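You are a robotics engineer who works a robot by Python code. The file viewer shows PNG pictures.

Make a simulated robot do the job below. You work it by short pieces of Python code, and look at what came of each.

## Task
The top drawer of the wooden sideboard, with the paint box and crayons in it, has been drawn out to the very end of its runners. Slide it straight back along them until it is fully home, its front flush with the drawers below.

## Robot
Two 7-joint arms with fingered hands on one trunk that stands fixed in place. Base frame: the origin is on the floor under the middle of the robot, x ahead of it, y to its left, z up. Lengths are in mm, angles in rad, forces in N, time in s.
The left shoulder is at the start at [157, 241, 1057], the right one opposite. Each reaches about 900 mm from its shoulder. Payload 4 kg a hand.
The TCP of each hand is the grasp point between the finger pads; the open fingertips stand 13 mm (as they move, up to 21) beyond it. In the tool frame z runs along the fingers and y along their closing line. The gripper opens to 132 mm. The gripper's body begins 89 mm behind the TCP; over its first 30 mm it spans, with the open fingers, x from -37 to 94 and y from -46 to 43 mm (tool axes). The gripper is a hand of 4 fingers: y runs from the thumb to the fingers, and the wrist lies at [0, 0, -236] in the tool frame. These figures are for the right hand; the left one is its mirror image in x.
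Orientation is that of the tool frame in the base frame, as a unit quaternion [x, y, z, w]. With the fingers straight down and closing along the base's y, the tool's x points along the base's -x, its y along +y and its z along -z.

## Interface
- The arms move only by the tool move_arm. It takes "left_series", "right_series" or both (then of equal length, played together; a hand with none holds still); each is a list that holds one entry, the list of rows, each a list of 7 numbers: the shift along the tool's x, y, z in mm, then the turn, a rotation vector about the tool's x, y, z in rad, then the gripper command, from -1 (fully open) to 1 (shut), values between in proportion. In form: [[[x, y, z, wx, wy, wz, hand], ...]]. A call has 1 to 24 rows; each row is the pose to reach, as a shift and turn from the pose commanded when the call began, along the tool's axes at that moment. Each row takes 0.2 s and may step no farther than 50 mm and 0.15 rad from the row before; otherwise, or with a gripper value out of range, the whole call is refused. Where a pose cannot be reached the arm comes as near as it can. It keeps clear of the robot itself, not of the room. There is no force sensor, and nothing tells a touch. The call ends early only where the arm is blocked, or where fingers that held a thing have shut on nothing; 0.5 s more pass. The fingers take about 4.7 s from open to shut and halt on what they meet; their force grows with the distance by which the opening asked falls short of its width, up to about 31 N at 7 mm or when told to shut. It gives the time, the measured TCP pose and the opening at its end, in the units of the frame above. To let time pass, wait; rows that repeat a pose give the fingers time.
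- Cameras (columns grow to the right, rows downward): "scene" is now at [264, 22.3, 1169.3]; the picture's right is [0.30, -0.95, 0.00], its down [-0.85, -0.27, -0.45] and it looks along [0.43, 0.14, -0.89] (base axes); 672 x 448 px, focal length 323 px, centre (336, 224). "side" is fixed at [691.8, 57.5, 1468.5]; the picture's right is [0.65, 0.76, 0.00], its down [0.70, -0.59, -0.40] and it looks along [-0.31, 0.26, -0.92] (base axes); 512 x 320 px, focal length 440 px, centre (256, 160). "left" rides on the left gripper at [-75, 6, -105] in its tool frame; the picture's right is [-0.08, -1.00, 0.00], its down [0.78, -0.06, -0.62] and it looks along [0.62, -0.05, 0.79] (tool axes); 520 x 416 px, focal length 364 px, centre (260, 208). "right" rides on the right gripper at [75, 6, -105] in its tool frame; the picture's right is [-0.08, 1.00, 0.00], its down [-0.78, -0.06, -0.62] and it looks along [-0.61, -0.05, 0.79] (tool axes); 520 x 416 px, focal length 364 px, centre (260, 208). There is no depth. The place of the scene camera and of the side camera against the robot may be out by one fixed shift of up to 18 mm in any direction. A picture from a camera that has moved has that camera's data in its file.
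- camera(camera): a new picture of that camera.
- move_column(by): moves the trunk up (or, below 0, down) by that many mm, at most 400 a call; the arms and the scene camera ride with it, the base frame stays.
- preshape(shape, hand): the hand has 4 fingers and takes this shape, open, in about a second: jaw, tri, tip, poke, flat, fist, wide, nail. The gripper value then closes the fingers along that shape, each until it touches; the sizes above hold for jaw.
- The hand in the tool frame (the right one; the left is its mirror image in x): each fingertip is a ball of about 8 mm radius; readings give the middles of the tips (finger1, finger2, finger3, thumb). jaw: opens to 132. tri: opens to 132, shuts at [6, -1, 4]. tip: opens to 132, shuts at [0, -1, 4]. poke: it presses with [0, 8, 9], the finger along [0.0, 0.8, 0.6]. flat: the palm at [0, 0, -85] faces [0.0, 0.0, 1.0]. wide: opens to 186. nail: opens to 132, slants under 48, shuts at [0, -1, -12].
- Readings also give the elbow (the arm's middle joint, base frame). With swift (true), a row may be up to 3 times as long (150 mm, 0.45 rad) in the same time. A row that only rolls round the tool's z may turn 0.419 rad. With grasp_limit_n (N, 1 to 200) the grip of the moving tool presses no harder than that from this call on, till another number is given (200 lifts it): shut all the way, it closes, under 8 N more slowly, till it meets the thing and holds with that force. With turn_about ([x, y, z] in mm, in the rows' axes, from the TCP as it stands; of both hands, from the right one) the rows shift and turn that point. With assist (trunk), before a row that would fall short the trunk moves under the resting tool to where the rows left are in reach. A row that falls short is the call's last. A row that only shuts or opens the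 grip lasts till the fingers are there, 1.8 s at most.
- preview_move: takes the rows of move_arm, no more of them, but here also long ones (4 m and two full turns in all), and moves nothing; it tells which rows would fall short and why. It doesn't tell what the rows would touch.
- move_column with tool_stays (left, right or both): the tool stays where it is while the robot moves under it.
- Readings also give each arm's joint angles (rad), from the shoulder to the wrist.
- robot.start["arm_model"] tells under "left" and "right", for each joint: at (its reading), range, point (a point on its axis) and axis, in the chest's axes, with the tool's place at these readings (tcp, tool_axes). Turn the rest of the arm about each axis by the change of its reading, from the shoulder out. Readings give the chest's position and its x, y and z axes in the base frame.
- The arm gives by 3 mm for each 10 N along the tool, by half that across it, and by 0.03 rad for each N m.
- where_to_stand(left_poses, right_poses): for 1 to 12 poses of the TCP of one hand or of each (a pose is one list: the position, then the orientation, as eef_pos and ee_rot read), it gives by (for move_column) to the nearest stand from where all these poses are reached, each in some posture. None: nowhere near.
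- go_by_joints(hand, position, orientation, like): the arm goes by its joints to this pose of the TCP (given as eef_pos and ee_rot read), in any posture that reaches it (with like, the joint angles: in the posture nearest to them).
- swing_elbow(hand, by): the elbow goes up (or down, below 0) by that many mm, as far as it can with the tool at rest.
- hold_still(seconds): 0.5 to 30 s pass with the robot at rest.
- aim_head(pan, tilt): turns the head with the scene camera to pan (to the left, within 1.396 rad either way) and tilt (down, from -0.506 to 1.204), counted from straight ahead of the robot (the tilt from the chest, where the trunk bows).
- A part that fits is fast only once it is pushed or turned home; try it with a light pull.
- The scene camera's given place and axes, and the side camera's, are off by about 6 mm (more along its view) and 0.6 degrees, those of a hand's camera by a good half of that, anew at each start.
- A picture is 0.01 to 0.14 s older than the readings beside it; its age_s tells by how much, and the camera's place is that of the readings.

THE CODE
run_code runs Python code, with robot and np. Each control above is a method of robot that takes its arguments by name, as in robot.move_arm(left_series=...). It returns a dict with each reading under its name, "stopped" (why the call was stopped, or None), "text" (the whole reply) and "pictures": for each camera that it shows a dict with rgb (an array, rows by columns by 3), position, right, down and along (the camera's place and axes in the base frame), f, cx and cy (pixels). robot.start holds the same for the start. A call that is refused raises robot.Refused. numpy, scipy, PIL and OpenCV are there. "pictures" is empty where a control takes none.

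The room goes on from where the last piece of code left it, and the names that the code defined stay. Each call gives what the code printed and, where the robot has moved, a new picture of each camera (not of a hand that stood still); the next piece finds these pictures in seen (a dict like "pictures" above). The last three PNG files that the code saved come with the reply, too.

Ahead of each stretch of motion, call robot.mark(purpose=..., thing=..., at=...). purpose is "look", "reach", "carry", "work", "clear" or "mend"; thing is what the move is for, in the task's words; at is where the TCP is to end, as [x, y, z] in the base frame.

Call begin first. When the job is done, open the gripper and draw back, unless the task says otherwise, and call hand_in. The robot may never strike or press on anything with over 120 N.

Request:
begin()

```text
The code runs in /workdir/runs/start0.
time: 0.0
left_eef_pos: [390.0, 408.7, 797.6]
left_ee_rot: [0.0, 1.0, 0.0, 0.001]
left_gripper_width: 132.2
left_shape: jaw
left_fingertips: [[-22.4, 73.8, 5.4], [-0.5, 73.5, 4.7], [22.7, 74.7, 5.8], [-0.6, -76.1, 4.0]]
left_joint angles: [2.944, 0.023, -0.684, 2.433, 1.126, -0.408, -0.112]
left_elbow: [375.9, 266.0, 1322.7]
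right_eef_pos: [530.3, 23.7, 874.9]
right_ee_rot: [0.0, 1.0, 0.0, 0.0]
right_gripper_width: 131.7
right_shape: jaw
right_fingertips: [[23.8, 74.2, 5.1], [0.1, 73.6, 5.2], [-23.1, 73.5, 5.5], [0.0, -74.9, 4.8]]
right_joint angles: [2.833, -0.045, 0.81, 1.791, -0.651, -0.878, -0.44]
right_elbow: [404.4, -204.2, 1295.1]
trunk travel left (down, up): [-77.0, 275.0]
chest position: [138.6, 0.2, 1064.9]
chest axes: [[0.9078, 0.0002, -0.4194], [-0.0002, 1.0, 0.0], [0.4194, 0.0001, 0.9078]]
head pan, tilt: [0.305, 1.101]
at 0 s; pictures: scene, right, left, side
```

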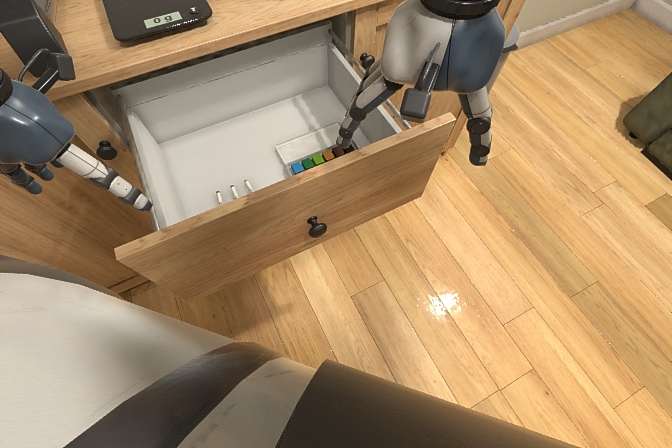

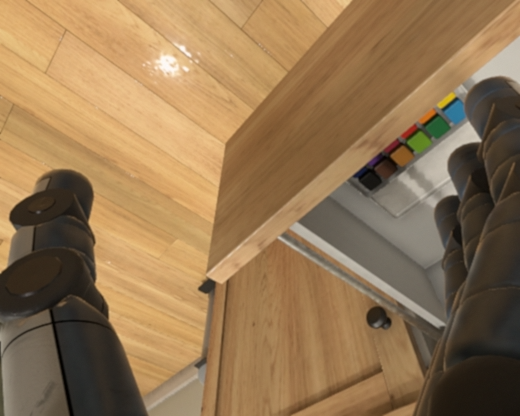

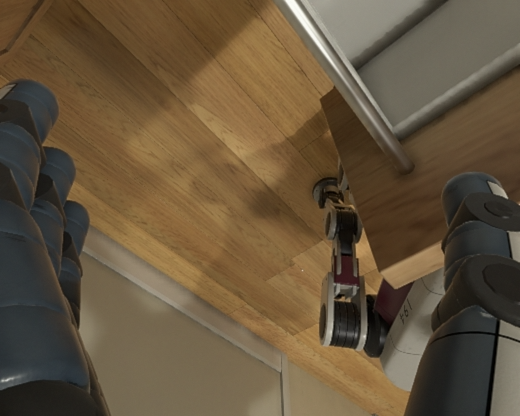

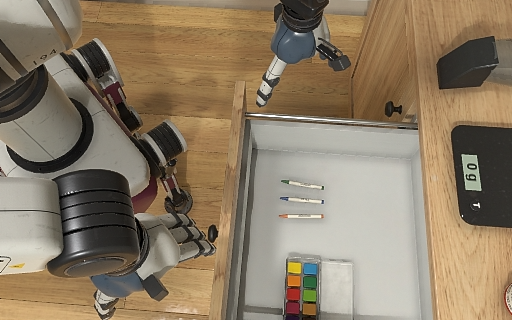

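```python
from PIL import Image
import json
S=robot.start
print([k for k in S.keys()])
P=S['pictures']
for k,v in P.items():
    print(k,{a:(np.round(b,4).tolist() if a!='rgb' else b.shape) for a,b in v.items()})
print(S['arm_model'])
def up(p,name,s=2,box=None):
    im=Image.fromarray(p['rgb'])
    if box: im=im.crop(box)
    im=im.resize((im.width*s,im.height*s),Image.LANCZOS); im.save(name)
up(P['scene'],'scene.png',3,(60,0,560,330))
up(P['side'],'side.png',3)
up(P['right'],'right.png',2)
```

```text
['stopped', 'text', 'time', 'left_eef_pos', 'left_ee_rot', 'left_gripper_width', 'left_shape', 'left_fingertips', 'left_joint angles', 'left_elbow', 'right_eef_pos', 'right_ee_rot', 'right_gripper_width', 'right_shape', 'right_fingertips', 'right_joint angles', 'right_elbow', 'trunk travel left (down, up)', 'chest position', 'chest axes', 'head pan, tilt', 'pictures', 'arm_model']
scene {'position': [264.0, 22.3, 1169.3], 'right': [0.3017, -0.9534, 0.0], 'down': [-0.8504, -0.2691, -0.452], 'along': [0.431, 0.1364, -0.892], 'f': 323.1, 'cx': 336.0, 'cy': 224.0, 'age_s': 0.034, 'rgb': (448, 672, 3)}
right {'position': [454.7, 28.2, 980.2], 'right': [0.076, 0.9971, -0.0005], 'down': [0.7857, -0.0595, 0.6156], 'along': [0.6139, -0.0472, -0.788], 'f': 363.7, 'cx': 260.0, 'cy': 208.0, 'age_s': 0.051, 'rgb': (416, 520, 3)}
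left {'position': [465.4, 414.5, 903.4], 'right': [0.0791, -0.9968, 0.0012], 'down': [-0.7837, -0.0614, 0.6181], 'along': [-0.616, -0.0498, -0.7861], 'f': 363.7, 'cx': 260.0, 'cy': 208.0, 'age_s': 0.055, 'rgb': (416, 520, 3)}
side {'position': [691.8, 57.5, 1468.5], 'right': [0.6469, 0.7625, 0.0], 'down': [0.6984, -0.5926, -0.4014], 'along': [-0.306, 0.2597, -0.9159], 'f': 439.6, 'cx': 256.0, 'cy': 160.0, 'age_s': 0.037, 'rgb': (320, 512, 3)}
{'left': {'at': [2.94402, 0.02269, -0.68487, 2.43247, 1.12504, -0.40823, -0.11222], 'range': [[-1.15192, 2.96706], [-0.40143, 2.56563], [-2.56563, 2.56563], [0.03491, 2.51327], [-2.86234, 2.86234], [-2.00713, 2.00713], [-3.00197, 3.00197]], 'point': [[20.0, 170.2, 0.0], [20.0, 241.2, 0.0], [40.2, 243.5, 100.9], [110.4, 268.2, 331.4], [166.6, 323.3, 260.6], [240.7, 408.3, 77.0], [263.7, 408.3, 27.1]], 'axis': [[0.0, -1.0, 0.0], [-0.9805, 0.0, 0.1964], [-0.1963, -0.0227, -0.9803], [-0.6237, 0.7743, 0.107], [-0.3438, -0.3946, 0.8521], [0.9023, 0.1125, 0.4161], [-0.4187, -0.0002, 0.9081]], 'slides': [False, False, False, False, False, False, False], 'tcp': [339.6, 408.3, -137.6], 'tool_axes': [[-0.9081, -0.0005, -0.4187], [-0.0006, 1.0, 0.0], [0.4187, 0.0002, -0.9081]]}, 'right': {'at': [2.83249, -0.04538, 0.81018, 1.79088, -0.65171, -0.87738, -0.43912], 'range': [[-1.15192, 2.96706], [-0.40143, 2.56563], [-2.56563, 2.56563], [0.03491, 2.51327], [-2.86234, 2.86234], [-2.00713, 2.00713], [-3.00197, 3.00197]], 'point': [[20.0, -170.2, 0.0], [20.0, -241.2, 0.0], [51.3, -236.5, 98.0], [144.0, -203.6, 319.3], [214.6, -126.9, 301.0], [336.2, 23.1, 205.6], [359.3, 23.1, 155.6]], 'axis': [[0.0, -1.0, 0.0], [0.9526, 0.0, -0.3042], [0.3039, 0.0454, 0.9516], [-0.6996, 0.6886, 0.1906], [0.5647, 0.6963, -0.443], [0.8218, -0.4248, 0.3798], [0.4195, 0.0001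, -0.9077]], 'slides': [False, False, False, False, False, False, False], 'tcp': [435.4, 23.2, -9.0], 'tool_axes': [[-0.9077, -0.0003, -0.4195], [-0.0003, 1.0, -0.0001], [0.4195, 0.0001, -0.9077]]}}
at 0 s; pictures: scene.png, side.png, right.png
```

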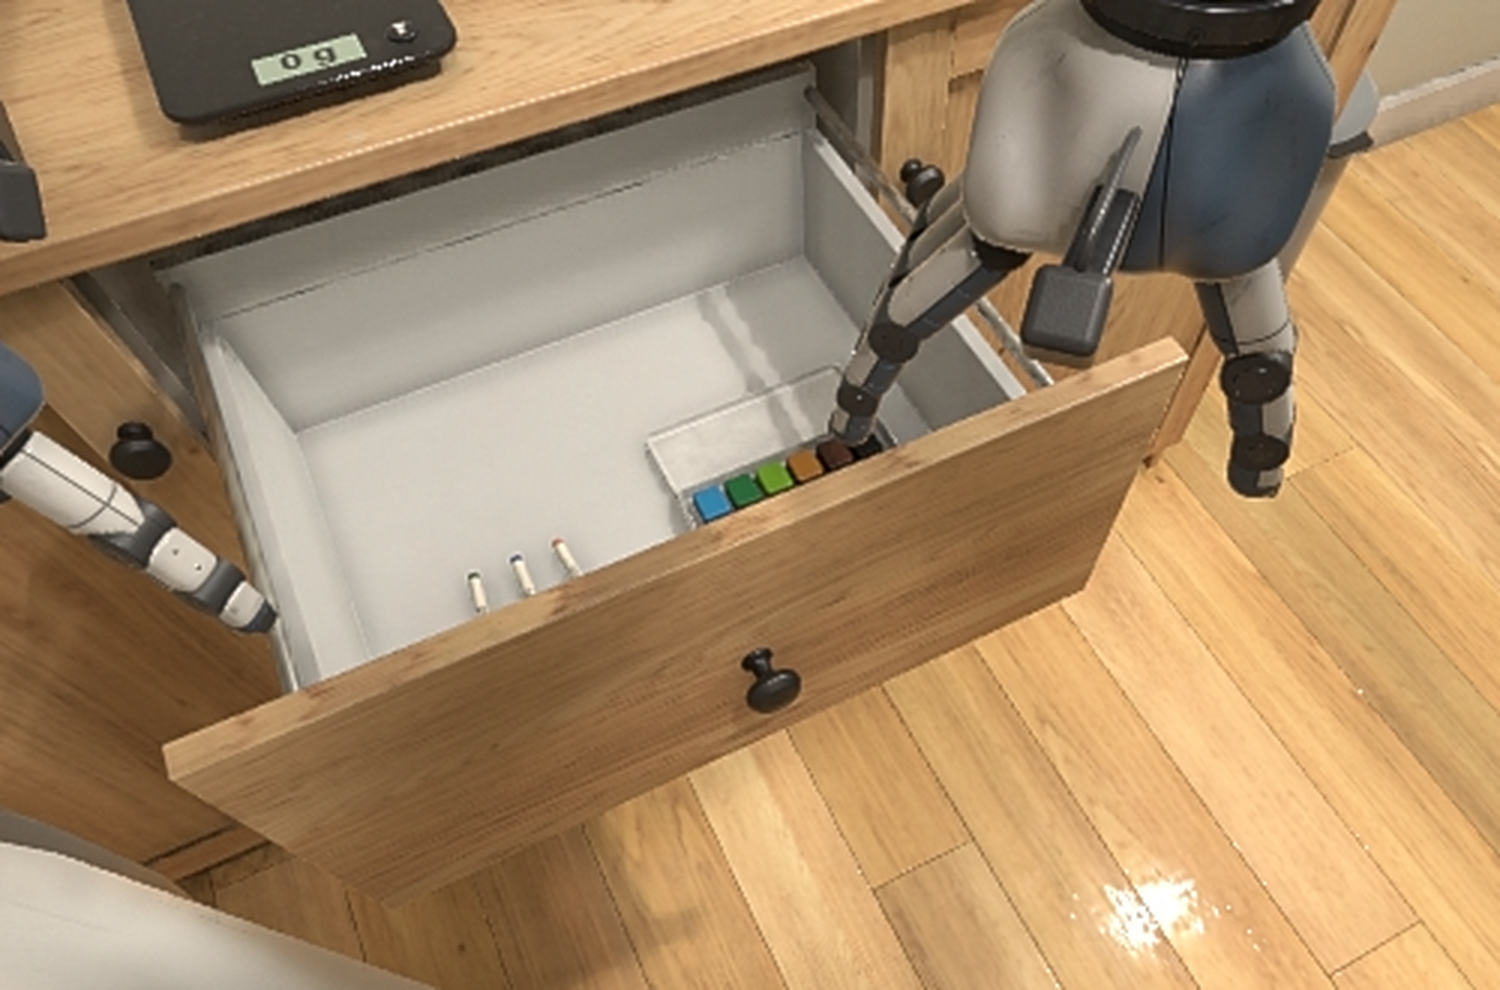

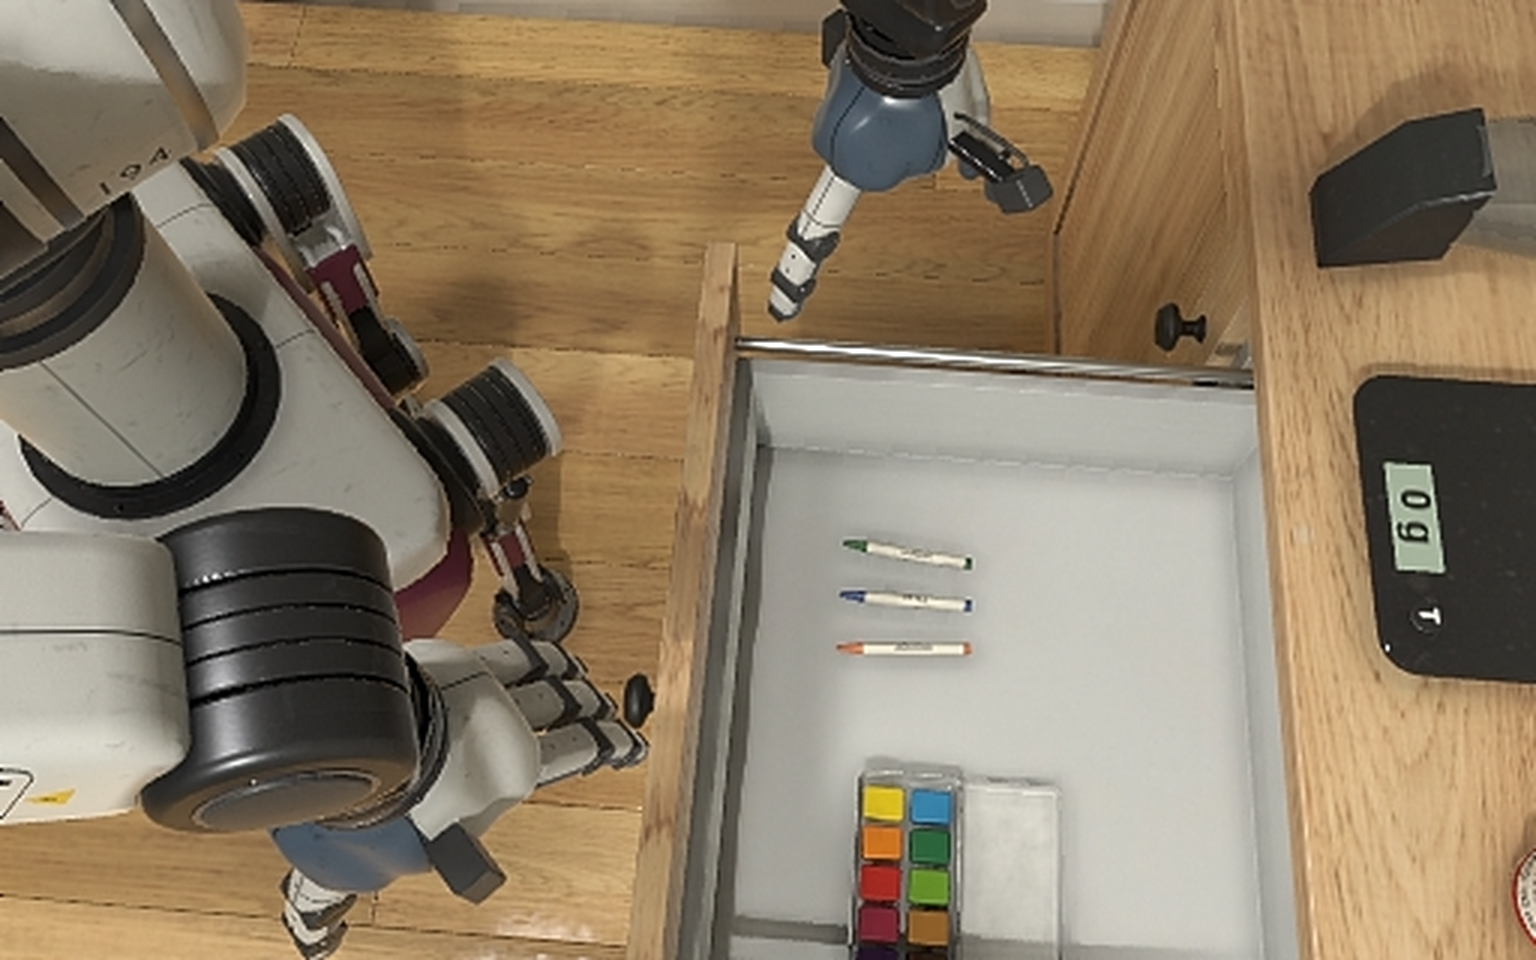

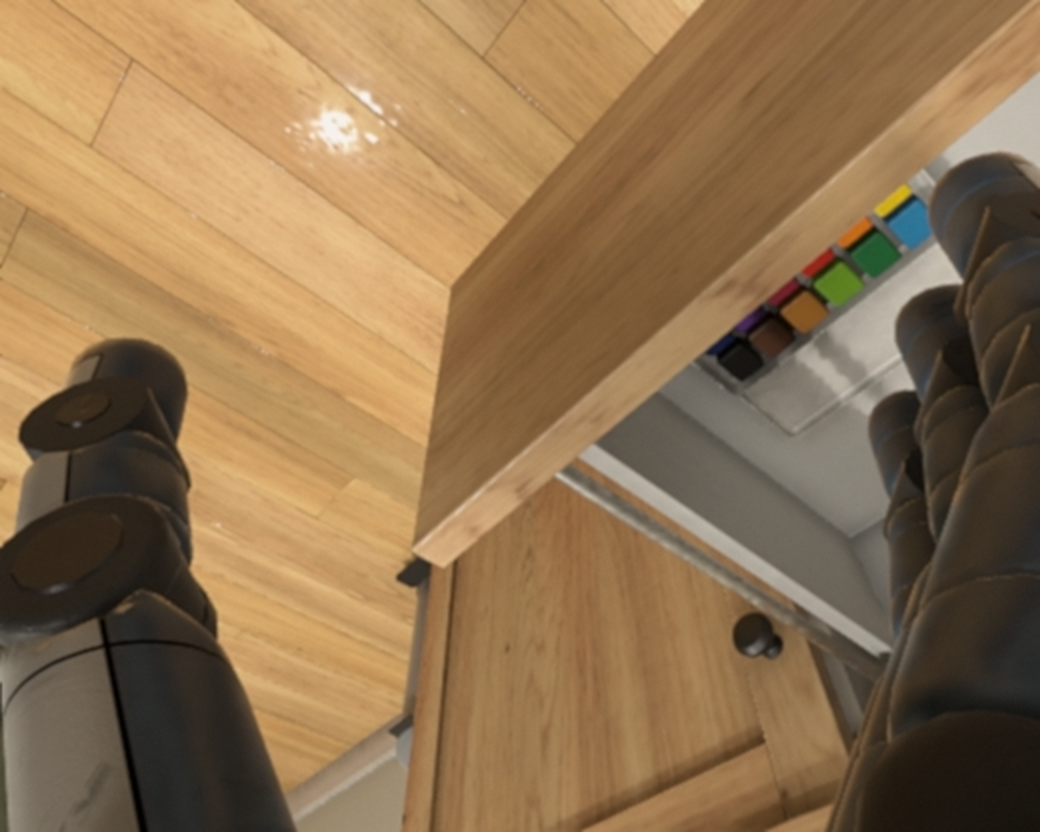

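```python
def ray(p,u,v):
    d=np.array(p['along'])+np.array(p['right'])*(u-p['cx'])/p['f']+np.array(p['down'])*(v-p['cy'])/p['f']
    return np.array(p['position'],float),d/np.linalg.norm(d)
def tri(*obs):
    A=np.zeros((3,3));b=np.zeros(3);R=[]
    for p,u,v in obs:
        o,d=ray(p,u,v);M=np.eye(3)-np.outer(d,d);A+=M;b+=M@o;R.append((o,M))
    x=np.linalg.solve(A,b)
    return np.round(x,1),[round(float(np.linalg.norm(M@(x-o))),1) for o,M in R]
def onz(p,u,v,z):
    o,d=ray(p,u,v);return o+d*(z-o[2])/d[2]
def proj(p,x):
    r=np.array(x,float)-np.array(p['position']);z=r@np.array(p['along'])
    return np.array([p['cx']+p['f']*(r@np.array(p['right']))/z,p['cy']+p['f']*(r@np.array(p['down']))/z])
sc,sd,rc,lc=P['scene'],P['side'],P['right'],P['left']
print('TL outer',tri((sc,116.7,259.7),(sd,236,81)),tri((sc,116.7,259.7),(sd,236,81),(lc,396,289)))
print('TL inner',tri((sc,114.3,248.3),(sd,245.3,81)),tri((sc,114.3,248.3),(sd,245.3,81),(lc,381,273)))
print('TR outer',tri((sc,456,119),(rc,206.5,275)))
print('TR inner',tri((sc,450.3,112.7),(rc,221,283.5)))
print('BR outer',tri((sc,421.3,196.3),(rc,226,144)))
print('knob',tri((sc,317.7,230),(sd,212.7,233.3)))
print('left door knob',tri((sc,60+141/3,458/3),(sd,1168/3,327/3)))
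print('right door knob',tri((sc,60+926/3,182/3),(rc,753/2,635/2)))
print('blue paint',tri((sc,60+712/3,502/3),(sd,931/3,806/3),(rc,912/2,222/2)))
print('orange crayon end',tri((sc,60+558/3,543/3),(sd,970/3,649/3)))
from scipy.spatial.transform import Rotation as Rot
for h in ('left','right'):
    R=Rot.from_quat(S[h+'_ee_rot']).as_matrix()
    for t in S[h+'_fingertips']:
        x=np.array(S[h+'_eef_pos'])+R@np.array(t)
        print(h,np.round(x,1),'scene',np.round((proj(sc,x)-[60,0])*3),'side',np.round(proj(sd,x)*3))
up(lc,'left.png',2)
```

```text
TL outer (array([318.3, 326.8, 786.7]), [1.5, 1.5]) (array([317.8, 330.2, 780.5]), [2.6, 3.0, 2.1])
TL inner (array([330.3, 338.8, 787.6]), [0.9, 0.9]) (array([330.1, 342.3, 781.4]), [2.2, 2.9, 2.4])
TR outer (array([785.8, -61.4, 688.1]), [5.0, 5.0])
TR inner (array([839.8, -53.8, 654.2]), [3.6, 3.6])
BR outer (array([669.6, -36.5, 573. ]), [5.8, 5.8])
knob (array([485.6, 126.5, 667.8]), [0.9, 0.9])
left door knob (array([517.5, 569. , 673.1]), [0.6, 0.6])
right door knob (array([912.2, 155.5, 675.7]), [9.8, 9.8])
blue paint (array([644. , 235.1, 591.9]), [5.9, 2.2, 7.1])
orange crayon end (array([585.4, 329.7, 588. ]), [1.4, 1.4])
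left [412.4 482.5 792.2] scene [  3. 505.] side [1000.  196.]
left [390.5 482.2 792.9] scene [-29. 541.] side [975. 173.]
left [367.3 483.4 791.8] scene [-63. 582.] side [951. 150.]
left [390.6 332.6 793.6] scene [250. 624.] side [793. 307.]
right [506.5  97.9 869.8] scene [831. 441.] side [577. 666.]
right [530.2  97.3 869.7] scene [850. 397.] side [607. 705.]
right [553.4  97.2 869.4] scene [866. 357.] side [638. 744.]
right [530.3 -51.2 870.1] scene [1220.  486.] side [334. 924.]
at 0 s; pictures: left.png
```

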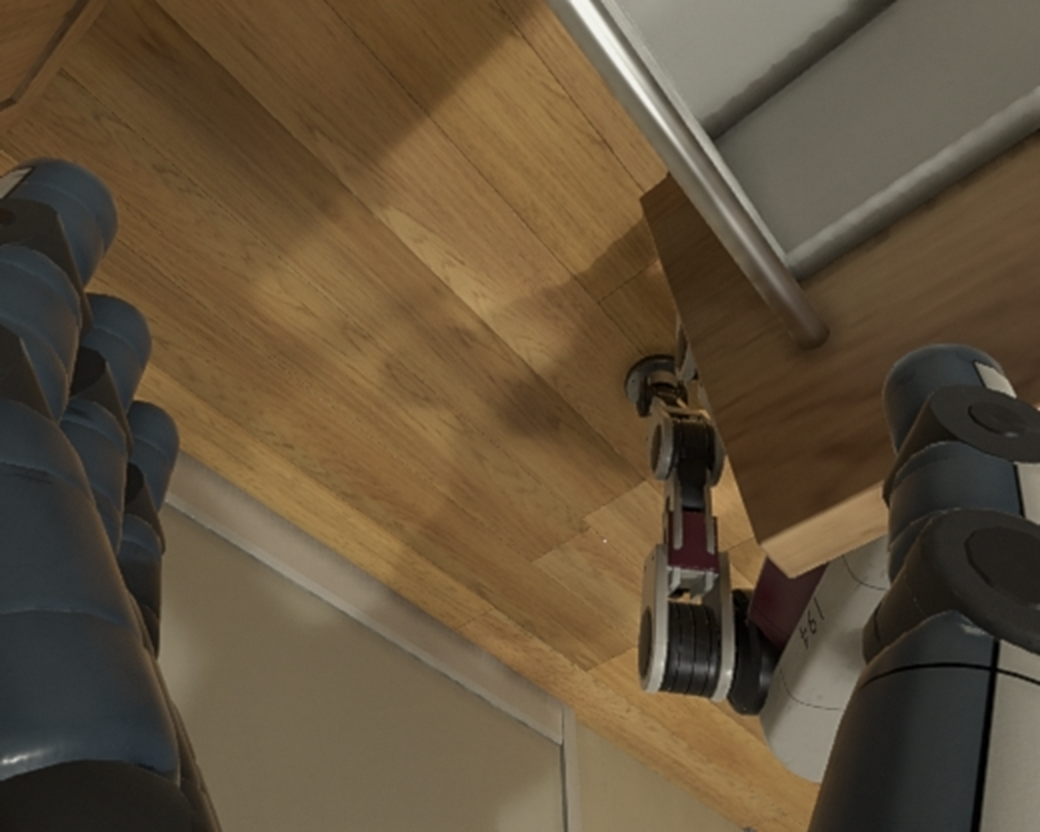

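```python
from scipy.optimize import least_squares
def shifted(p,s,r=np.zeros(3)):
    q=dict(p);q['position']=np.array(p['position'])+s
    M=Rot.from_rotvec(r).as_matrix()
    for k in('right','down','along'): q[k]=M@np.array(p[k])
    return q
# model: TL outer corner (x,y,ztop), yaw, width, height, thickness, knob standoff, knob z
def model(x):
    c=np.array([x[0],x[1],x[2]]);a=x[3];n=np.array([np.cos(a),np.sin(a),0]);t=np.array([np.sin(a),-np.cos(a),0]);W,H,T,ks,kz=x[4:9];Z=np.array([0,0,1.])
    return dict(TLo=c,TLi=c+n*T,TRo=c+t*W,TRi=c+t*W+n*T,BRo=c+t*W-Z*H,BLo=c-Z*H,BLi=c-Z*H+n*T,K=c+t*W/2-n*ks-Z*kz),n,t
obs=[('scene','TLo',116.7,259.7),('scene','TLi',114.3,248.3),('scene','TRo',456,119),('scene','TRi',450.3,112.7),('scene','BRo',421.3,196.3),('scene','BLo',190.3,302.7),('scene','K',317.7,230),
('side','TLo',236,81),('side','TLi',245.3,81),('side','K',212.7,233.3),
('right','TRo',206.5,275),('right','TRi',221,283.5),('right','BRo',226,144),
('left','TLi',380,271.5),('left','TLo',395,289),('left','BLi',320,99)]
fixed=[('scene',[390.6,332.6,793.6],60+255/3,612/3),('scene',[506.5,97.9,869.8],60+851/3,426/3),('scene',[530.3,-51.2,870.1],60+1254/3,472/3),
('side',[390.6,332.6,793.6],783/3,305/3),('side',[530.3,-51.2,870.1],318/3,940/3),('side',[553.4,97.2,869.4],632/3,749/3)]
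free=[[('scene',60+141/3,458/3),('side',1168/3,327/3)],[('scene',60+926/3,182/3),('right',753/2,635/2)],[('scene',60+712/3,502/3),('side',931/3,806/3),('right',912/2,222/2)],[('scene',60+558/3,543/3),('side',970/3,649/3)],
[('scene',60+805/3,465/3),('side',928/3,926/3),('right',804/2,312/2)]]
def cams(x):
    s=x[9:12];C={}
    for i,k in enumerate(['scene','side','right','left']):
        e=x[12+6*i:18+6*i];C[k]=shifted(P[k],e[:3]+(s if i<2 else 0),e[3:])
    return C
def res(x):
    M,n,t=model(x);C=cams(x);r=[]
    for c,k,u,v in obs: r+=list(proj(C[c],M[k])-[u,v])
    for c,X,u,v in fixed: r+=list((proj(C[c],X)-[u,v])/2)
    for j,f in enumerate(free):
        for c,u,v in f: r+=list(proj(C[c],x[36+3*j:39+3*j])-[u,v])
    # top edge lines
    for c,a,b,u,v in [('side','TLo','TRo',626/3,958/3),('right','TLo','TRo',1033/2,0),('right','TLi','TRi',1040/2,75/2)]:
        A=proj(C[c],M[a]*.6+M[b]*.4);B=proj(C[c],M[b]);d=(B-A)/np.linalg.norm(B-A);w=np.array([u,v])-A;r.append((d[0]*w[1]-d[1]*w[0])/1.5)
    r+=list(x[9:12]/10)
    for i in range(4):
        e=x[12+6*i:18+6*i];k=1 if i<2 else .55
        r+=list(e[:3]/(4*k))+list(e[3:]/(0.007*k))
    return np.array(r)
x0=np.r_[318,330,782,0.8,520,220,18,25,110,np.zeros(27),517,569,673,912,155,675,644,235,590,585,330,588,680,190,590]
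o=least_squares(res,x0,x_scale='jac');x=o.x
sig=np.sqrt(np.diag(np.linalg.inv(o.jac.T@o.jac)))
np.set_printoptions(suppress=True,precision=3,linewidth=160)
print(x[:12],sig[:12]);print(x[12:36].reshape(4,6));print(x[36:].reshape(-1,3));print(np.round(o.fun,1))
M,n,t=model(x);C=cams(x);print(M,n,t,np.degrees(x[3]))
calx=x.copy()
O=(M['TLo']+M['TRo'])/2;O[2]=0
def loc(X): X=np.array(X)-O;return np.round([X@n,X@t,X[2]],1)
for X in x[36:].reshape(-1,3): print(loc(X))
for h in ('left','right'):
    R=Rot.from_quat(S[h+'_ee_rot']).as_matrix()
    print(h,loc(S[h+'_eef_pos']),[loc(np.array(S[h+'_eef_pos'])+R@np.array(f)) for f in S[h+'_fingertips']])
print('shoulders',loc([157,241,1057]),loc([157,-241,1057]))
```

```text
[316.715 332.2   777.326   0.784 518.322 229.648  16.917  23.454 115.709   0.865   6.451 -10.381] [1.521 1.609 1.862 0.004 3.154 2.549 0.612 1.773 4.373 3.37  3.49  3.617]
[[ 1.284  1.16  -1.928 -0.003  0.002  0.007]
 [-1.146 -0.128  0.267 -0.003  0.004 -0.005]
 [ 0.757  0.029  1.462  0.001 -0.002 -0.002]
 [-1.503  1.558 -0.63  -0.     0.001 -0.001]]
[[515.279 577.043 658.094]
 [943.98  168.669 647.803]
 [642.807 239.307 585.8  ]
 [582.476 335.026 577.602]
 [695.912 186.218 587.831]]
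[ 0.2 -0.2  0.2 -0.   0.3  0.1 -0.4 -0.7  0.2 -0.3  0.4 -0.3 -0.1  0.   0.  -0.5 -0.1  0.1 -0.  -0.  -0.8 -0.1  0.9  0.1 -0.2 -0.5 -0.5  0.5  0.2 -0.6  0.3
  0.2 -0.9 -0.   0.1 -0.1  0.3  0.4  0.8  0.1  0.5 -0.5 -0.3  0.3 -0.  -0.  -0.   0.  -0.5  0.5 -0.2  0.4 -0.2  0.8 -0.2  0.1  0.2  0.5 -0.1 -0.  -0.1  0.1
 -0.1  0.  -0.2  0.3  0.2  0.  -0.1  0.7 -0.8  0.1  0.6 -1.   0.3  0.3 -0.5 -0.4  0.3  1.  -0.3 -0.   0.1 -0.4  0.6 -0.7  0.3  0.   0.7  0.3 -0.6 -0.6 -0.7
  0.7 -0.3 -0.   0.2 -0.2]
{'TLo': array([316.715, 332.2  , 777.326]), 'TLi': array([328.697, 344.142, 777.326]), 'TRo': array([682.605, -34.927, 777.326]), 'TRi': array([694.588, -22.985, 777.326]), 'BRo': array([682.605, -34.927, 547.678]), 'BLo': array([316.715, 332.2  , 547.678]), 'BLi': array([328.697, 344.142, 547.678]), 'K': array([483.048, 132.08 , 661.617])} [0.708 0.706 0.   ] [ 0.706 -0.708  0.   ] 44.90340738162205
[ 313.5 -292.4  658.1]
[328.9 299.5 647.8]
[165.4  36.8 585.8]
[190.2 -73.6 577.6]
[165.5 111.9 587.8]
left [ 105.9 -261.6  797.6] [array([ 173.9, -298.1,  792.2]), array([ 158.2, -313.3,  792.9]), array([ 142.6, -330.5,  791.8]), array([  52.6, -207.3,  793.6])]
right [-66.5 110.1 874.9] [array([-31. ,  40.8, 869.8]), array([-14.6,  57.9, 869.7]), array([  1.8,  74.4, 869.4]), array([-119.4,  163.2,  870.1])]
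shoulders [-177.5 -307.3 1057. ] [-517.8   34.1 1057. ]
at 0 s; pictures: none, as the robot has not moved
```

```python
Z=np.array([0,0,1.])
def W(a,b,z): return O+a*n+b*t+z*Z
def line_az(*obs):
    # line parallel to t seen in several cameras -> (a,z)
    A=[];B=[]
    for p,u,v in obs:
        o_,d=ray(p,u,v);oa,oz=(o_-O)@n,o_[2];da,dz=d@n,d[2];k=np.hypot(da,dz)
        A.append([dz/k,-da/k]);B.append((dz*oa-da*oz)/k)
    s=np.linalg.lstsq(np.array(A),np.array(B),rcond=None)[0];return s,np.array(A)@s-B
print('top upper edge',line_az((C['scene'],60+300/3,168/3),(C['scene'],60+600/3,82/3),(C['side'],1256/3,380/3),(C['side'],1300/3,900/3)))
print('door knob base',loc(tri((C['scene'],60+133/3,434/3),(C['side'],1200/3,328/3))[0]))
print('rail front',loc(tri((C['left'],812/2,333/2),(C['side'],738/3,346/3))[0]))
AM=S['arm_model']
def fk(h,q,st=S,allpts=False):
    m=AM[h];R=np.eye(3);p=np.zeros(3);pts=[]
    for i in range(7):
        ax=np.array(m['axis'][i]);pt=np.array(m['point'][i]);pts.append(R@pt+p)
        Ri=Rot.from_rotvec(ax/np.linalg.norm(ax)*(q[i]-m['at'][i])).as_matrix()
        p=p+R@(pt-Ri@pt);R=R@Ri
    Cx=np.array(st['chest axes']).T;cp=np.array(st['chest position'])
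    X=cp+Cx@(R@np.array(m['tcp'])+p);T=Cx@R@np.array(m['tool_axes']).T
    if allpts: return X,T,[cp+Cx@a for a in pts]
    return X,T
print(fk('left',S['left_joint angles'],allpts=True))
def ori(theta,roll,yaw=0):
    # theta: lean of fingers from straight down toward the sideboard; roll 0: fingers' backs toward it, 90: camera toward it
    nn=Rot.from_rotvec(Z*np.radians(yaw)).apply(n)
    th=np.radians(theta);z=nn*np.sin(th)-Z*np.cos(th);y=nn*np.cos(th)+Z*np.sin(th);xx=np.cross(y,z)
    return np.c_[xx,y,z]@Rot.from_rotvec([0,0,-np.radians(roll)]).as_matrix()
print(ori(0,45))
def ik(h,X,T,q0,st=S):
    lo,hi=np.array(AM[h]['range']).T
    def f(q):
        x_,T_=fk(h,q,st);return np.r_[x_-X,300*Rot.from_matrix(T_@T.T).as_rotvec(),1.0*(q-q0)]
    r=least_squares(f,np.clip(q0,lo+.021,hi-.021),bounds=(lo+.02,hi-.02));return r.x,np.linalg.norm(r.fun[:6])
q0=np.array(S['left_joint angles'])
for roll in (0,45,90):
  for b in (-40,-80):
    for a,th in ((-50,20),(-50,35),(-50,45),(150,45),(330,55)):
        q,e=ik('left',W(a,b,725),ori(th,roll),q0);pts=fk('left',q,allpts=True)[2]
        print(roll,b,a,th,np.round(q,2),round(e,1),'elbow',np.round(pts[3]),'wrist',np.round(pts[5]))
up(P['scene'],'scene.png',6,(60,60,200,200))
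up(P['side'],'side.png',6,(340,40,480,180))
```

```text
top upper edge (array([319.02 , 802.469]), array([ 0.677, -0.681, -0.634,  0.638]))
door knob base [ 335.7 -293.3  658.6]
rail front [  19.9 -222.1  716.9]
(array([389.027, 408.158, 797.388]), array([[-1.   , -0.002, -0.001],
       [-0.001,  1.   , -0.001],
       [ 0.001, -0.001, -1.   ]]), [array([ 156.722,  170.404, 1056.512]), array([ 156.708,  241.404, 1056.512]), array([ 217.364,  243.75 , 1139.635]), array([ 377.771,  268.541, 1319.422]), array([ 399.067,  323.547, 1231.514]), array([ 389.263,  408.341, 1033.68 ]), array([389.211, 408.298, 978.735])])
[[-1.     0.002  0.   ]
 [ 0.002  1.     0.   ]
 [ 0.     0.    -1.   ]]
0 -40 -50 20 [ 2.81 -0.38  0.46  2.41  1.18  0.44  0.21] 0.0 elbow [ 393.  101. 1265.] wrist [379.  85. 947.]
0 -40 -50 35 [ 2.64 -0.38  0.62  2.39  1.33  0.93  0.2 ] 0.0 elbow [ 422.   97. 1222.] wrist [340.  46. 919.]
0 -40 -50 45 [ 2.47 -0.38  0.68  2.33  1.37  1.27  0.23] 0.0 elbow [ 446.   96. 1174.] wrist [318.  24. 892.]
0 -40 150 45 [ 2.58 -0.38  0.03  2.21  0.93  0.68  0.25] 0.0 elbow [ 439.  113. 1206.] wrist [459. 165. 892.]
0 -40 330 55 [ 2.36 -0.25 -0.32  1.81  0.76  0.58  0.23] 0.0 elbow [ 480.  166. 1147.] wrist [568. 273. 861.]
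0 -80 -50 20 [ 2.79 -0.38  0.43  2.49  1.01  0.47  0.38] 9.9 elbow [ 397.  102. 1260.] wrist [360. 106. 944.]
0 -80 -50 35 [ 2.61 -0.38  0.6   2.49  1.23  0.98  0.35] 2.2 elbow [ 428.   98. 1213.] wrist [313.  72. 917.]
0 -80 -50 45 [ 2.43 -0.38  0.65  2.44  1.31  1.31  0.37] 0.0 elbow [ 451.   97. 1163.] wrist [290.  52. 892.]
0 -80 150 45 [ 2.56 -0.37 -0.03  2.31  0.75  0.74  0.42] 0.0 elbow [ 444.  119. 1201.] wrist [431. 193. 892.]
0 -80 330 55 [ 2.39 -0.14 -0.29  1.9   0.63  0.69  0.27] 0.0 elbow [ 484.  202. 1158.] wrist [540. 302. 861.]
45 -40 -50 20 [ 2.81 -0.37  0.47  2.41  1.19  0.46  0.98] 0.0 elbow [ 396.  106. 1264.] wrist [379.  85. 947.]
45 -40 -50 35 [ 2.64 -0.38  0.62  2.39  1.33  0.93  0.99] 0.0 elbow [ 422.   97. 1222.] wrist [340.  46. 919.]
45 -40 -50 45 [ 2.47 -0.38  0.68  2.33  1.37  1.27  1.01] 0.0 elbow [ 446.   96. 1174.] wrist [318.  24. 892.]
45 -40 150 45 [ 2.58 -0.33  0.06  2.21  0.94  0.73  0.99] 0.0 elbow [ 445.  129. 1208.] wrist [459. 165. 892.]
45 -40 330 55 [ 2.4  -0.09 -0.17  1.81  0.8   0.7   0.81] 0.0 elbow [ 484.  215. 1162.] wrist [568. 273. 861.]
45 -80 -50 20 [ 2.76 -0.32  0.45  2.49  1.06  0.53  1.09] 9.9 elbow [ 408.  120. 1258.] wrist [360. 106. 944.]
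45 -80 -50 35 [ 2.61 -0.38  0.6   2.49  1.23  0.98  1.14] 2.2 elbow [ 428.   98. 1213.] wrist [313.  72. 917.]
45 -80 -50 45 [ 2.43 -0.38  0.65  2.44  1.31  1.31  1.15] 0.0 elbow [ 451.   97. 1163.] wrist [289.  52. 892.]
45 -80 150 45 [ 2.56 -0.2   0.06  2.31  0.81  0.87  1.03] 0.0 elbow [ 458.  171. 1209.] wrist [431. 193. 892.]
45 -80 330 55 [ 2.43  0.03 -0.15  1.9   0.67  0.8   0.83] 0.0 elbow [ 482.  257. 1170.] wrist [540. 302. 861.]
90 -40 -50 20 [ 2.76 -0.28  0.5   2.41  1.23  0.56  1.69] 0.0 elbow [ 412.  132. 1260.] wrist [379.  85. 947.]
90 -40 -50 35 [ 2.64 -0.38  0.62  2.39  1.33  0.93  1.78] 0.0 elbow [ 422.   97. 1222.] wrist [340.  46. 919.]
90 -40 -50 45 [ 2.47 -0.38  0.68  2.33  1.37  1.27  1.8 ] 0.0 elbow [ 446.   96. 1174.] wrist [318.  24. 892.]
90 -40 150 45 [ 2.57 -0.18  0.15  2.21  0.97  0.85  1.65] 0.0 elbow [ 458.  174. 1210.] wrist [459. 165. 892.]
90 -40 330 55 [ 2.28 -0.38 -0.68  1.73  2.84 -0.29 -0.16] 62.0 elbow [ 477.  131. 1122.] wrist [598. 324. 900.]
90 -80 -50 20 [ 2.71 -0.23  0.48  2.49  1.11  0.63  1.78] 10.0 elbow [ 425.  150. 1252.] wrist [360. 106. 944.]
90 -80 -50 35 [ 2.61 -0.38  0.6   2.49  1.23  0.98  1.92] 2.2 elbow [ 428.   98. 1213.] wrist [313.  72. 917.]
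90 -80 -50 45 [ 2.43 -0.38  0.65  2.44  1.31  1.31  1.94] 0.0 elbow [ 451.   97. 1163.] wrist [289.  52. 892.]
90 -80 150 45 [ 2.54 -0.04  0.15  2.31  0.84  0.99  1.67] 0.0 elbow [ 466.  223. 1207.] wrist [431. 193. 892.]
90 -80 330 55 [ 2.25 -0.38 -0.74  1.83  2.84 -0.42 -0.16] 57.2 elbow [ 478.  133. 1115.] wrist [564. 349. 898.]
at 0 s; pictures: scene.png, side.png
```

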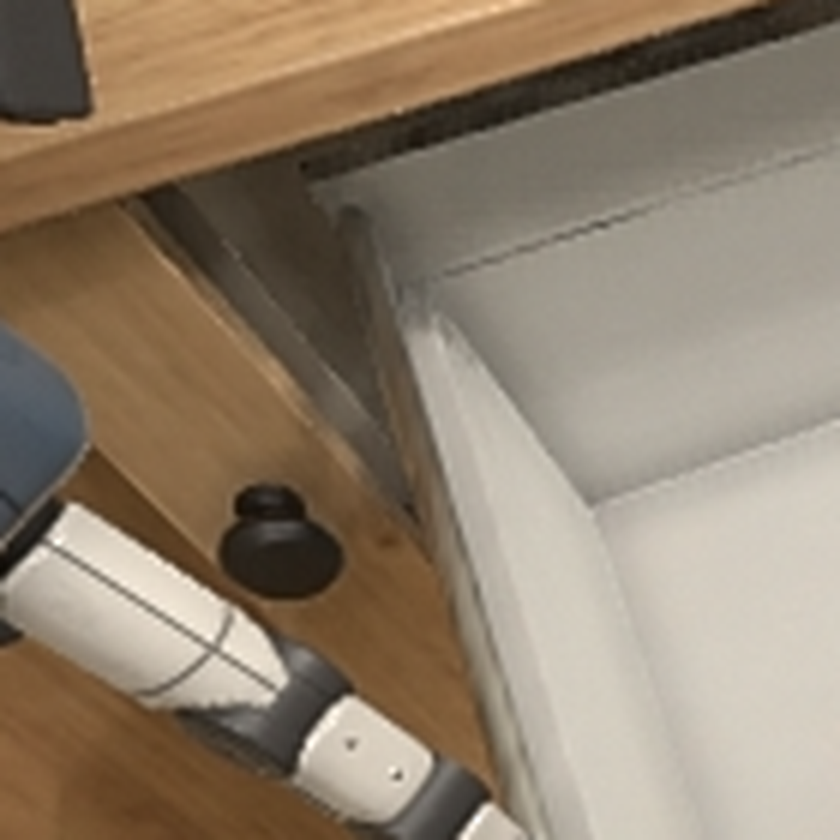

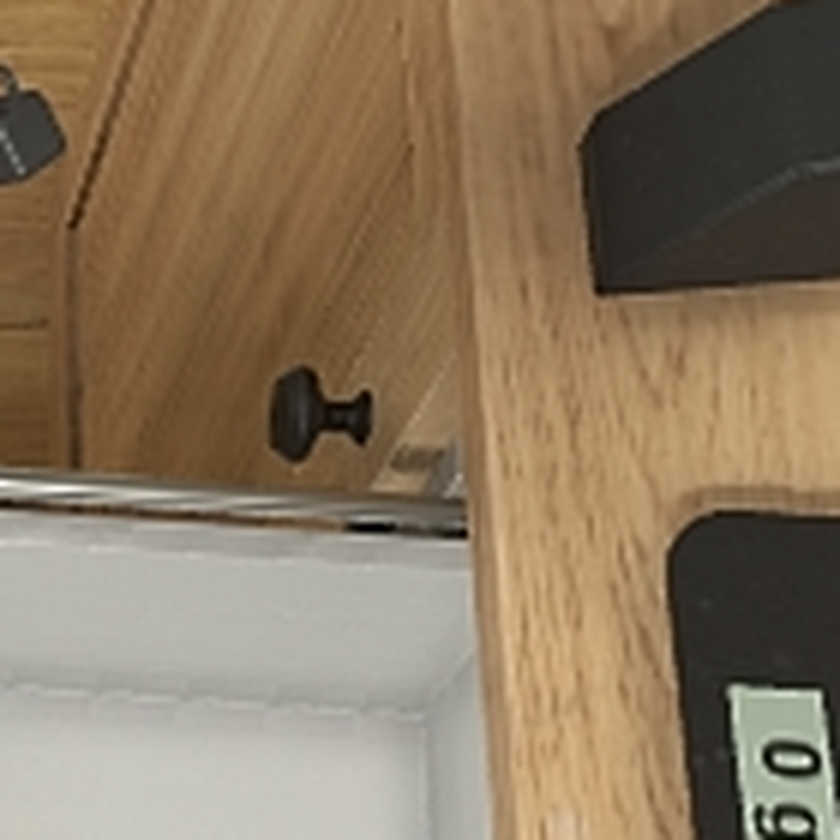

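```python
from scipy.interpolate import PchipInterpolator, CubicSpline
cur=dict(X=np.array(S['left_eef_pos']),T=Rot.from_quat(S['left_ee_rot']).as_matrix())
def rows_for(poses,g,cur=cur):
    out=[]
    for i,(X,T) in enumerate(poses):
        gi=g[i] if hasattr(g,'__len__') else g
        out.append([float(v) for v in np.r_[cur['T'].T@(X-cur['X']),Rot.from_matrix(cur['T'].T@T).as_rotvec(),gi]])
    return out
wp=np.array([[105.9,-261.6,797.6,0,45],[97,-200,818,0,45],[58,-120,824,0,45],[0,-66,818,0,45],[-48,-48,795,2,45],[-58,-48,745,16,28],[-40,-52,700,36,0]])
ks=np.array([0,4,8,12,15.5,19.5,24])
sp=CubicSpline(ks,wp,bc_type='natural');spo=PchipInterpolator(ks,wp)
path=[np.r_[sp(k)[:3],spo(k)[3:]] for k in range(1,25)]
poses=[(W(*p[:3]),ori(p[3],p[4])) for p in path]
sh=np.array([156.7,241.4,1056.5]);prev=(cur['X'],cur['T'])
for p,(X,T) in zip(path,poses):
    print(np.round(p),round(np.linalg.norm(X-236*T[:,2]-sh)),round(np.linalg.norm(X-prev[0])),round(Rot.from_matrix(T@prev[1].T).magnitude(),3));prev=(X,T)
r=robot.preview_move(left_series=[rows_for(poses,1)]);print(r['text'])
push=[(W(a,-52,700),ori(th,0)) for a,th in ((0,38),(50,41),(100,44),(150,47),(200,50),(250,53),(300,55),(330,55))]
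r=robot.preview_move(left_series=[rows_for(poses[1::2]+push,1)]);print(r['text']);print(r.keys())
```

```text
[ 105. -248.  803.    0.   45.] 290 15 0.003
[ 104. -233.  809.    0.   45.] 291 16 0.0
[ 101. -217.  814.    0.   45.] 293 17 0.0
[  97. -200.  818.    0.   45.] 295 18 0.0
[  90. -181.  821.    0.   45.] 296 21 0.0
[  81. -160.  823.    0.   45.] 298 23 0.0
[  70. -139.  824.    0.   45.] 300 23 0.0
[  58. -120.  824.    0.   45.] 301 23 0.0
[  45. -103.  824.    0.   45.] 302 22 0.0
[ 30. -88. 823.   0.  45.] 302 20 0.0
[ 15. -76. 821.   0.  45.] 302 19 0.0
[  0. -66. 818.   0.  45.] 300 19 0.0
[-16. -58. 814.   0.  45.] 297 18 0.003
[-30. -53. 808.   1.  45.] 293 17 0.009
[-43. -49. 800.   2.  45.] 289 15 0.014
[-52. -47. 790.   3.  45.] 286 14 0.023
[-57. -46. 777.   6.  41.] 282 13 0.074
[-59. -47. 764.  10.  36.] 279 13 0.113
[-59. -48. 751.  14.  31.] 278 13 0.125
[-57. -48. 739.  18.  25.] 280 12 0.115
[-54. -49. 728.  22.  20.] 283 11 0.122
[-50. -50. 718.  27.  14.] 288 11 0.132
[-45. -51. 709.  31.   7.] 295 10 0.141
[-40. -52. 700.  36.   0.] 305 10 0.149
left hand would fall short: row 6, 7, 8, 9, 10, 11, 12, 13, 14, 15, 16, 17, 18, 19, 20, 21, 22, 23, 24 (row 6: the arm would meet the robot's body; short by 21.0 mm and 0.0 rad; another posture of the arm reaches the last pose; with assist the robot looks for a place from which the rows are in reach)
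left fingertips at the last pose, as now bent (base frame): [[495.0, 185.0, 739.0], [479.0, 201.0, 739.0], [462.0, 217.0, 739.0], [392.0, 115.0, 652.0]]
left hand would fall short: row 3, 4, 5, 6, 7, 8, 9, 10, 11, 12, 13, 14, 15, 16 (row 3: the arm would meet the robot's body; short by 18.0 mm and 0.0 rad; another posture of the arm reaches the last pose; with assist the robot looks for a place from which the rows are in reach)
left fingertips at the last pose, as now bent (base frame): [[745.0, 435.0, 757.0], [729.0, 451.0, 757.0], [713.0, 467.0, 757.0], [667.0, 390.0, 635.0]]
dict_keys(['stopped', 'text', 'left hand would fall short', 'left fingertips at the last pose, as now bent (base frame)', 'pictures'])
at 0 s; pictures: scene, side
```

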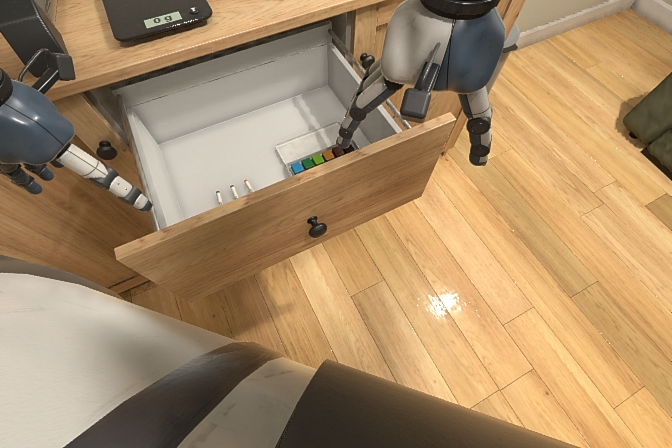

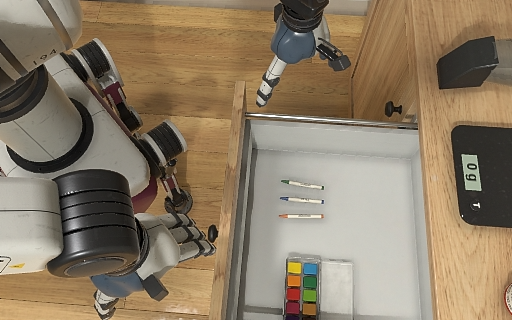

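```python
curR=dict(X=np.array(S['right_eef_pos']),T=Rot.from_quat(S['right_ee_rot']).as_matrix())
def pq(X,T): return [float(v) for v in np.r_[X,Rot.from_matrix(T).as_quat()]]
for b,z,the in ((0,725,65),(0,740,70),(50,710,65),(50,740,70)):
    ps=[(W(-90,70,820),ori(20,25)),(W(-45,b,z),ori(45,0))]+[(W(a,b,z),ori(45+(the-45)*a/325,0)) for a in (0,50,100,150,200,230,260,280,300,315,330)]
    r=robot.preview_move(right_series=[rows_for(ps,1,curR)]);print(b,z,the,r['text'])
    r=robot.where_to_stand(right_poses=[pq(*p) for p in ps[1::2]+ps[-1:]]);print(r['text'])
r=robot.where_to_stand(left_poses=[pq(*p) for p in poses[11::4]+push]);print(r['text'])
```

```text
0 725 65 right hand would fall short: row 9, 10, 11, 12, 13 (row 9: the arm would meet the robot's body; short by 31.0 mm and 0.035 rad; no clear posture reaches the last pose from here; with assist the robot looks for a place from which the rows are in reach)
right fingertips at the last pose, as now bent (base frame): [[742.0, 422.0, 790.0], [759.0, 406.0, 790.0], [775.0, 390.0, 790.0], [714.0, 362.0, 655.0]]
by: None
0 740 70 right hand would fall short: row 7, 8, 9, 10, 11, 12, 13 (row 7: joint 5 at its end (1 is at the shoulder); short by 27.0 mm and 0.035 rad; no clear posture reaches the last pose from here; with assist the robot looks for a place from which the rows are in reach)
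right fingertips at the last pose, as now bent (base frame): [[738.0, 418.0, 808.0], [754.0, 402.0, 808.0], [771.0, 386.0, 808.0], [718.0, 366.0, 668.0]]
by: None
50 710 65 right hand would fall short: row 8, 10, 11, 12, 13 (row 8: joint 5 at its end (1 is at the shoulder); short by 9.0 mm and 0.017 rad; no clear posture reaches the last pose from here; with assist the robot looks for a place from which the rows are in reach)
right fingertips at the last pose, as now bent (base frame): [[778.0, 387.0, 775.0], [794.0, 371.0, 775.0], [810.0, 354.0, 775.0], [749.0, 326.0, 640.0]]
by: None
50 740 70 right hand would fall short: row 7, 8, 9, 10, 11, 12, 13 (row 7: joint 5 at its end (1 is at the shoulder); short by 37.0 mm and 0.052 rad; no clear posture reaches the last pose from here; with assist the robot looks for a place from which the rows are in reach)
right fingertips at the last pose, as now bent (base frame): [[773.0, 383.0, 808.0], [790.0, 367.0, 808.0], [806.0, 350.0, 808.0], [754.0, 331.0, 668.0]]
by: None
by: 0.0
at 0 s; pictures: scene, side
```

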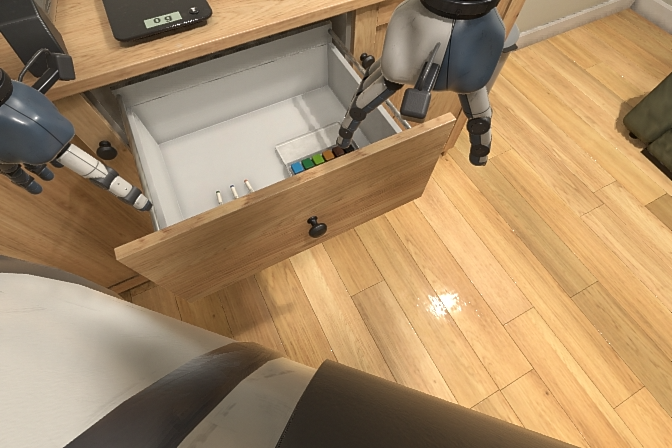

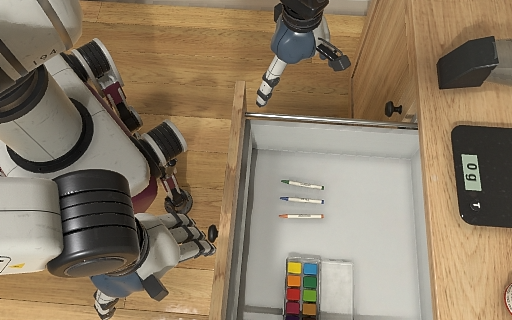

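```python
def pv(ps,label='',right=None):
    kw=dict(left_series=[rows_for(ps,1)])
    if right is not None: kw['right_series']=[rows_for(right,-1,curR)]
    try:
        r=robot.preview_move(**kw)
        print(label,[l for l in r['text'].split('\n') if 'fingertips' not in l]);return r
    except robot.Refused as e: print(label,'refused',e)
def Pz(a,b,z,th,roll,yaw=0): return (W(a,b,z),ori(th,roll,yaw))
# start = ori(0,0,+45) = ori(0,45,0) = ori(0,90,-45) = ori(0,135,-90)
pv([Pz(95,-200,815,0,45),Pz(81,-160,815,0,45)],'same')
pv([Pz(130,-200,815,0,45),Pz(130,-160,815,0,45),Pz(110,-100,815,0,45),Pz(60,-60,815,0,45),Pz(0,-50,815,0,45),Pz(-45,-50,800,0,45)],'wider')
pv([Pz(95,-200,815,0,70),Pz(81,-160,815,0,90),Pz(58,-120,815,0,90),Pz(0,-66,815,0,90),Pz(-45,-50,800,0,90)],'roll90')
pv([Pz(95,-200,815,0,20),Pz(81,-160,815,0,0),Pz(58,-120,815,0,0),Pz(0,-66,815,0,0),Pz(-45,-50,800,0,0)],'roll0')
pv([Pz(60,-200,815,-10,45),Pz(10,-160,815,-20,45),Pz(-45,-120,800,-25,45),Pz(-70,-80,750,-15,45),Pz(-70,-60,700,0,45),Pz(-60,-50,680,20,45),Pz(-50,-50,680,35,45)],'leanback')
pv([Pz(60,-290,805,-10,45),Pz(0,-340,760,-20,45),Pz(-45,-350,680,-20,45),Pz(-90,-300,620,-15,45),Pz(-100,-200,600,0,45),Pz(-70,-100,600,20,45),Pz(-50,-50,600,35,45)],'round the end')
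```

```text
same ["left hand would fall short: row 2 (row 2: the arm would meet the robot's body; short by 10.0 mm and 0.0 rad; another posture of the arm reaches the last pose; with assist the robot looks for a place from which the rows are in reach)"]
wider ["left hand would fall short: row 3, 4, 5, 6 (row 3: the arm would meet the robot's body; short by 61.0 mm and 0.0 rad; another posture of the arm reaches the last pose; with assist the robot looks for a place from which the rows are in reach)"]
roll90 ["left hand would fall short: row 2, 3, 4, 5 (row 2: the arm would meet the robot's body; short by 35.0 mm and 0.279 rad; another posture of the arm reaches the last pose; with assist the robot looks for a place from which the rows are in reach)"]
roll0 ["left hand would fall short: row 3, 4, 5 (row 3: the arm would meet the robot's body; short by 49.0 mm and 0.017 rad; another posture of the arm reaches the last pose; with assist the robot looks for a place from which the rows are in reach)"]
leanback ['every row is in reach']
round the end ['left hand would fall short: row 4, 5, 6, 7 (row 4: joint 4 at its end (1 is at the shoulder); short by 68.0 mm and 0.052 rad; another posture of the arm reaches the last pose; with assist the robot looks for a place from which the rows are in reach)']
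at 0 s; pictures: scene, side
```

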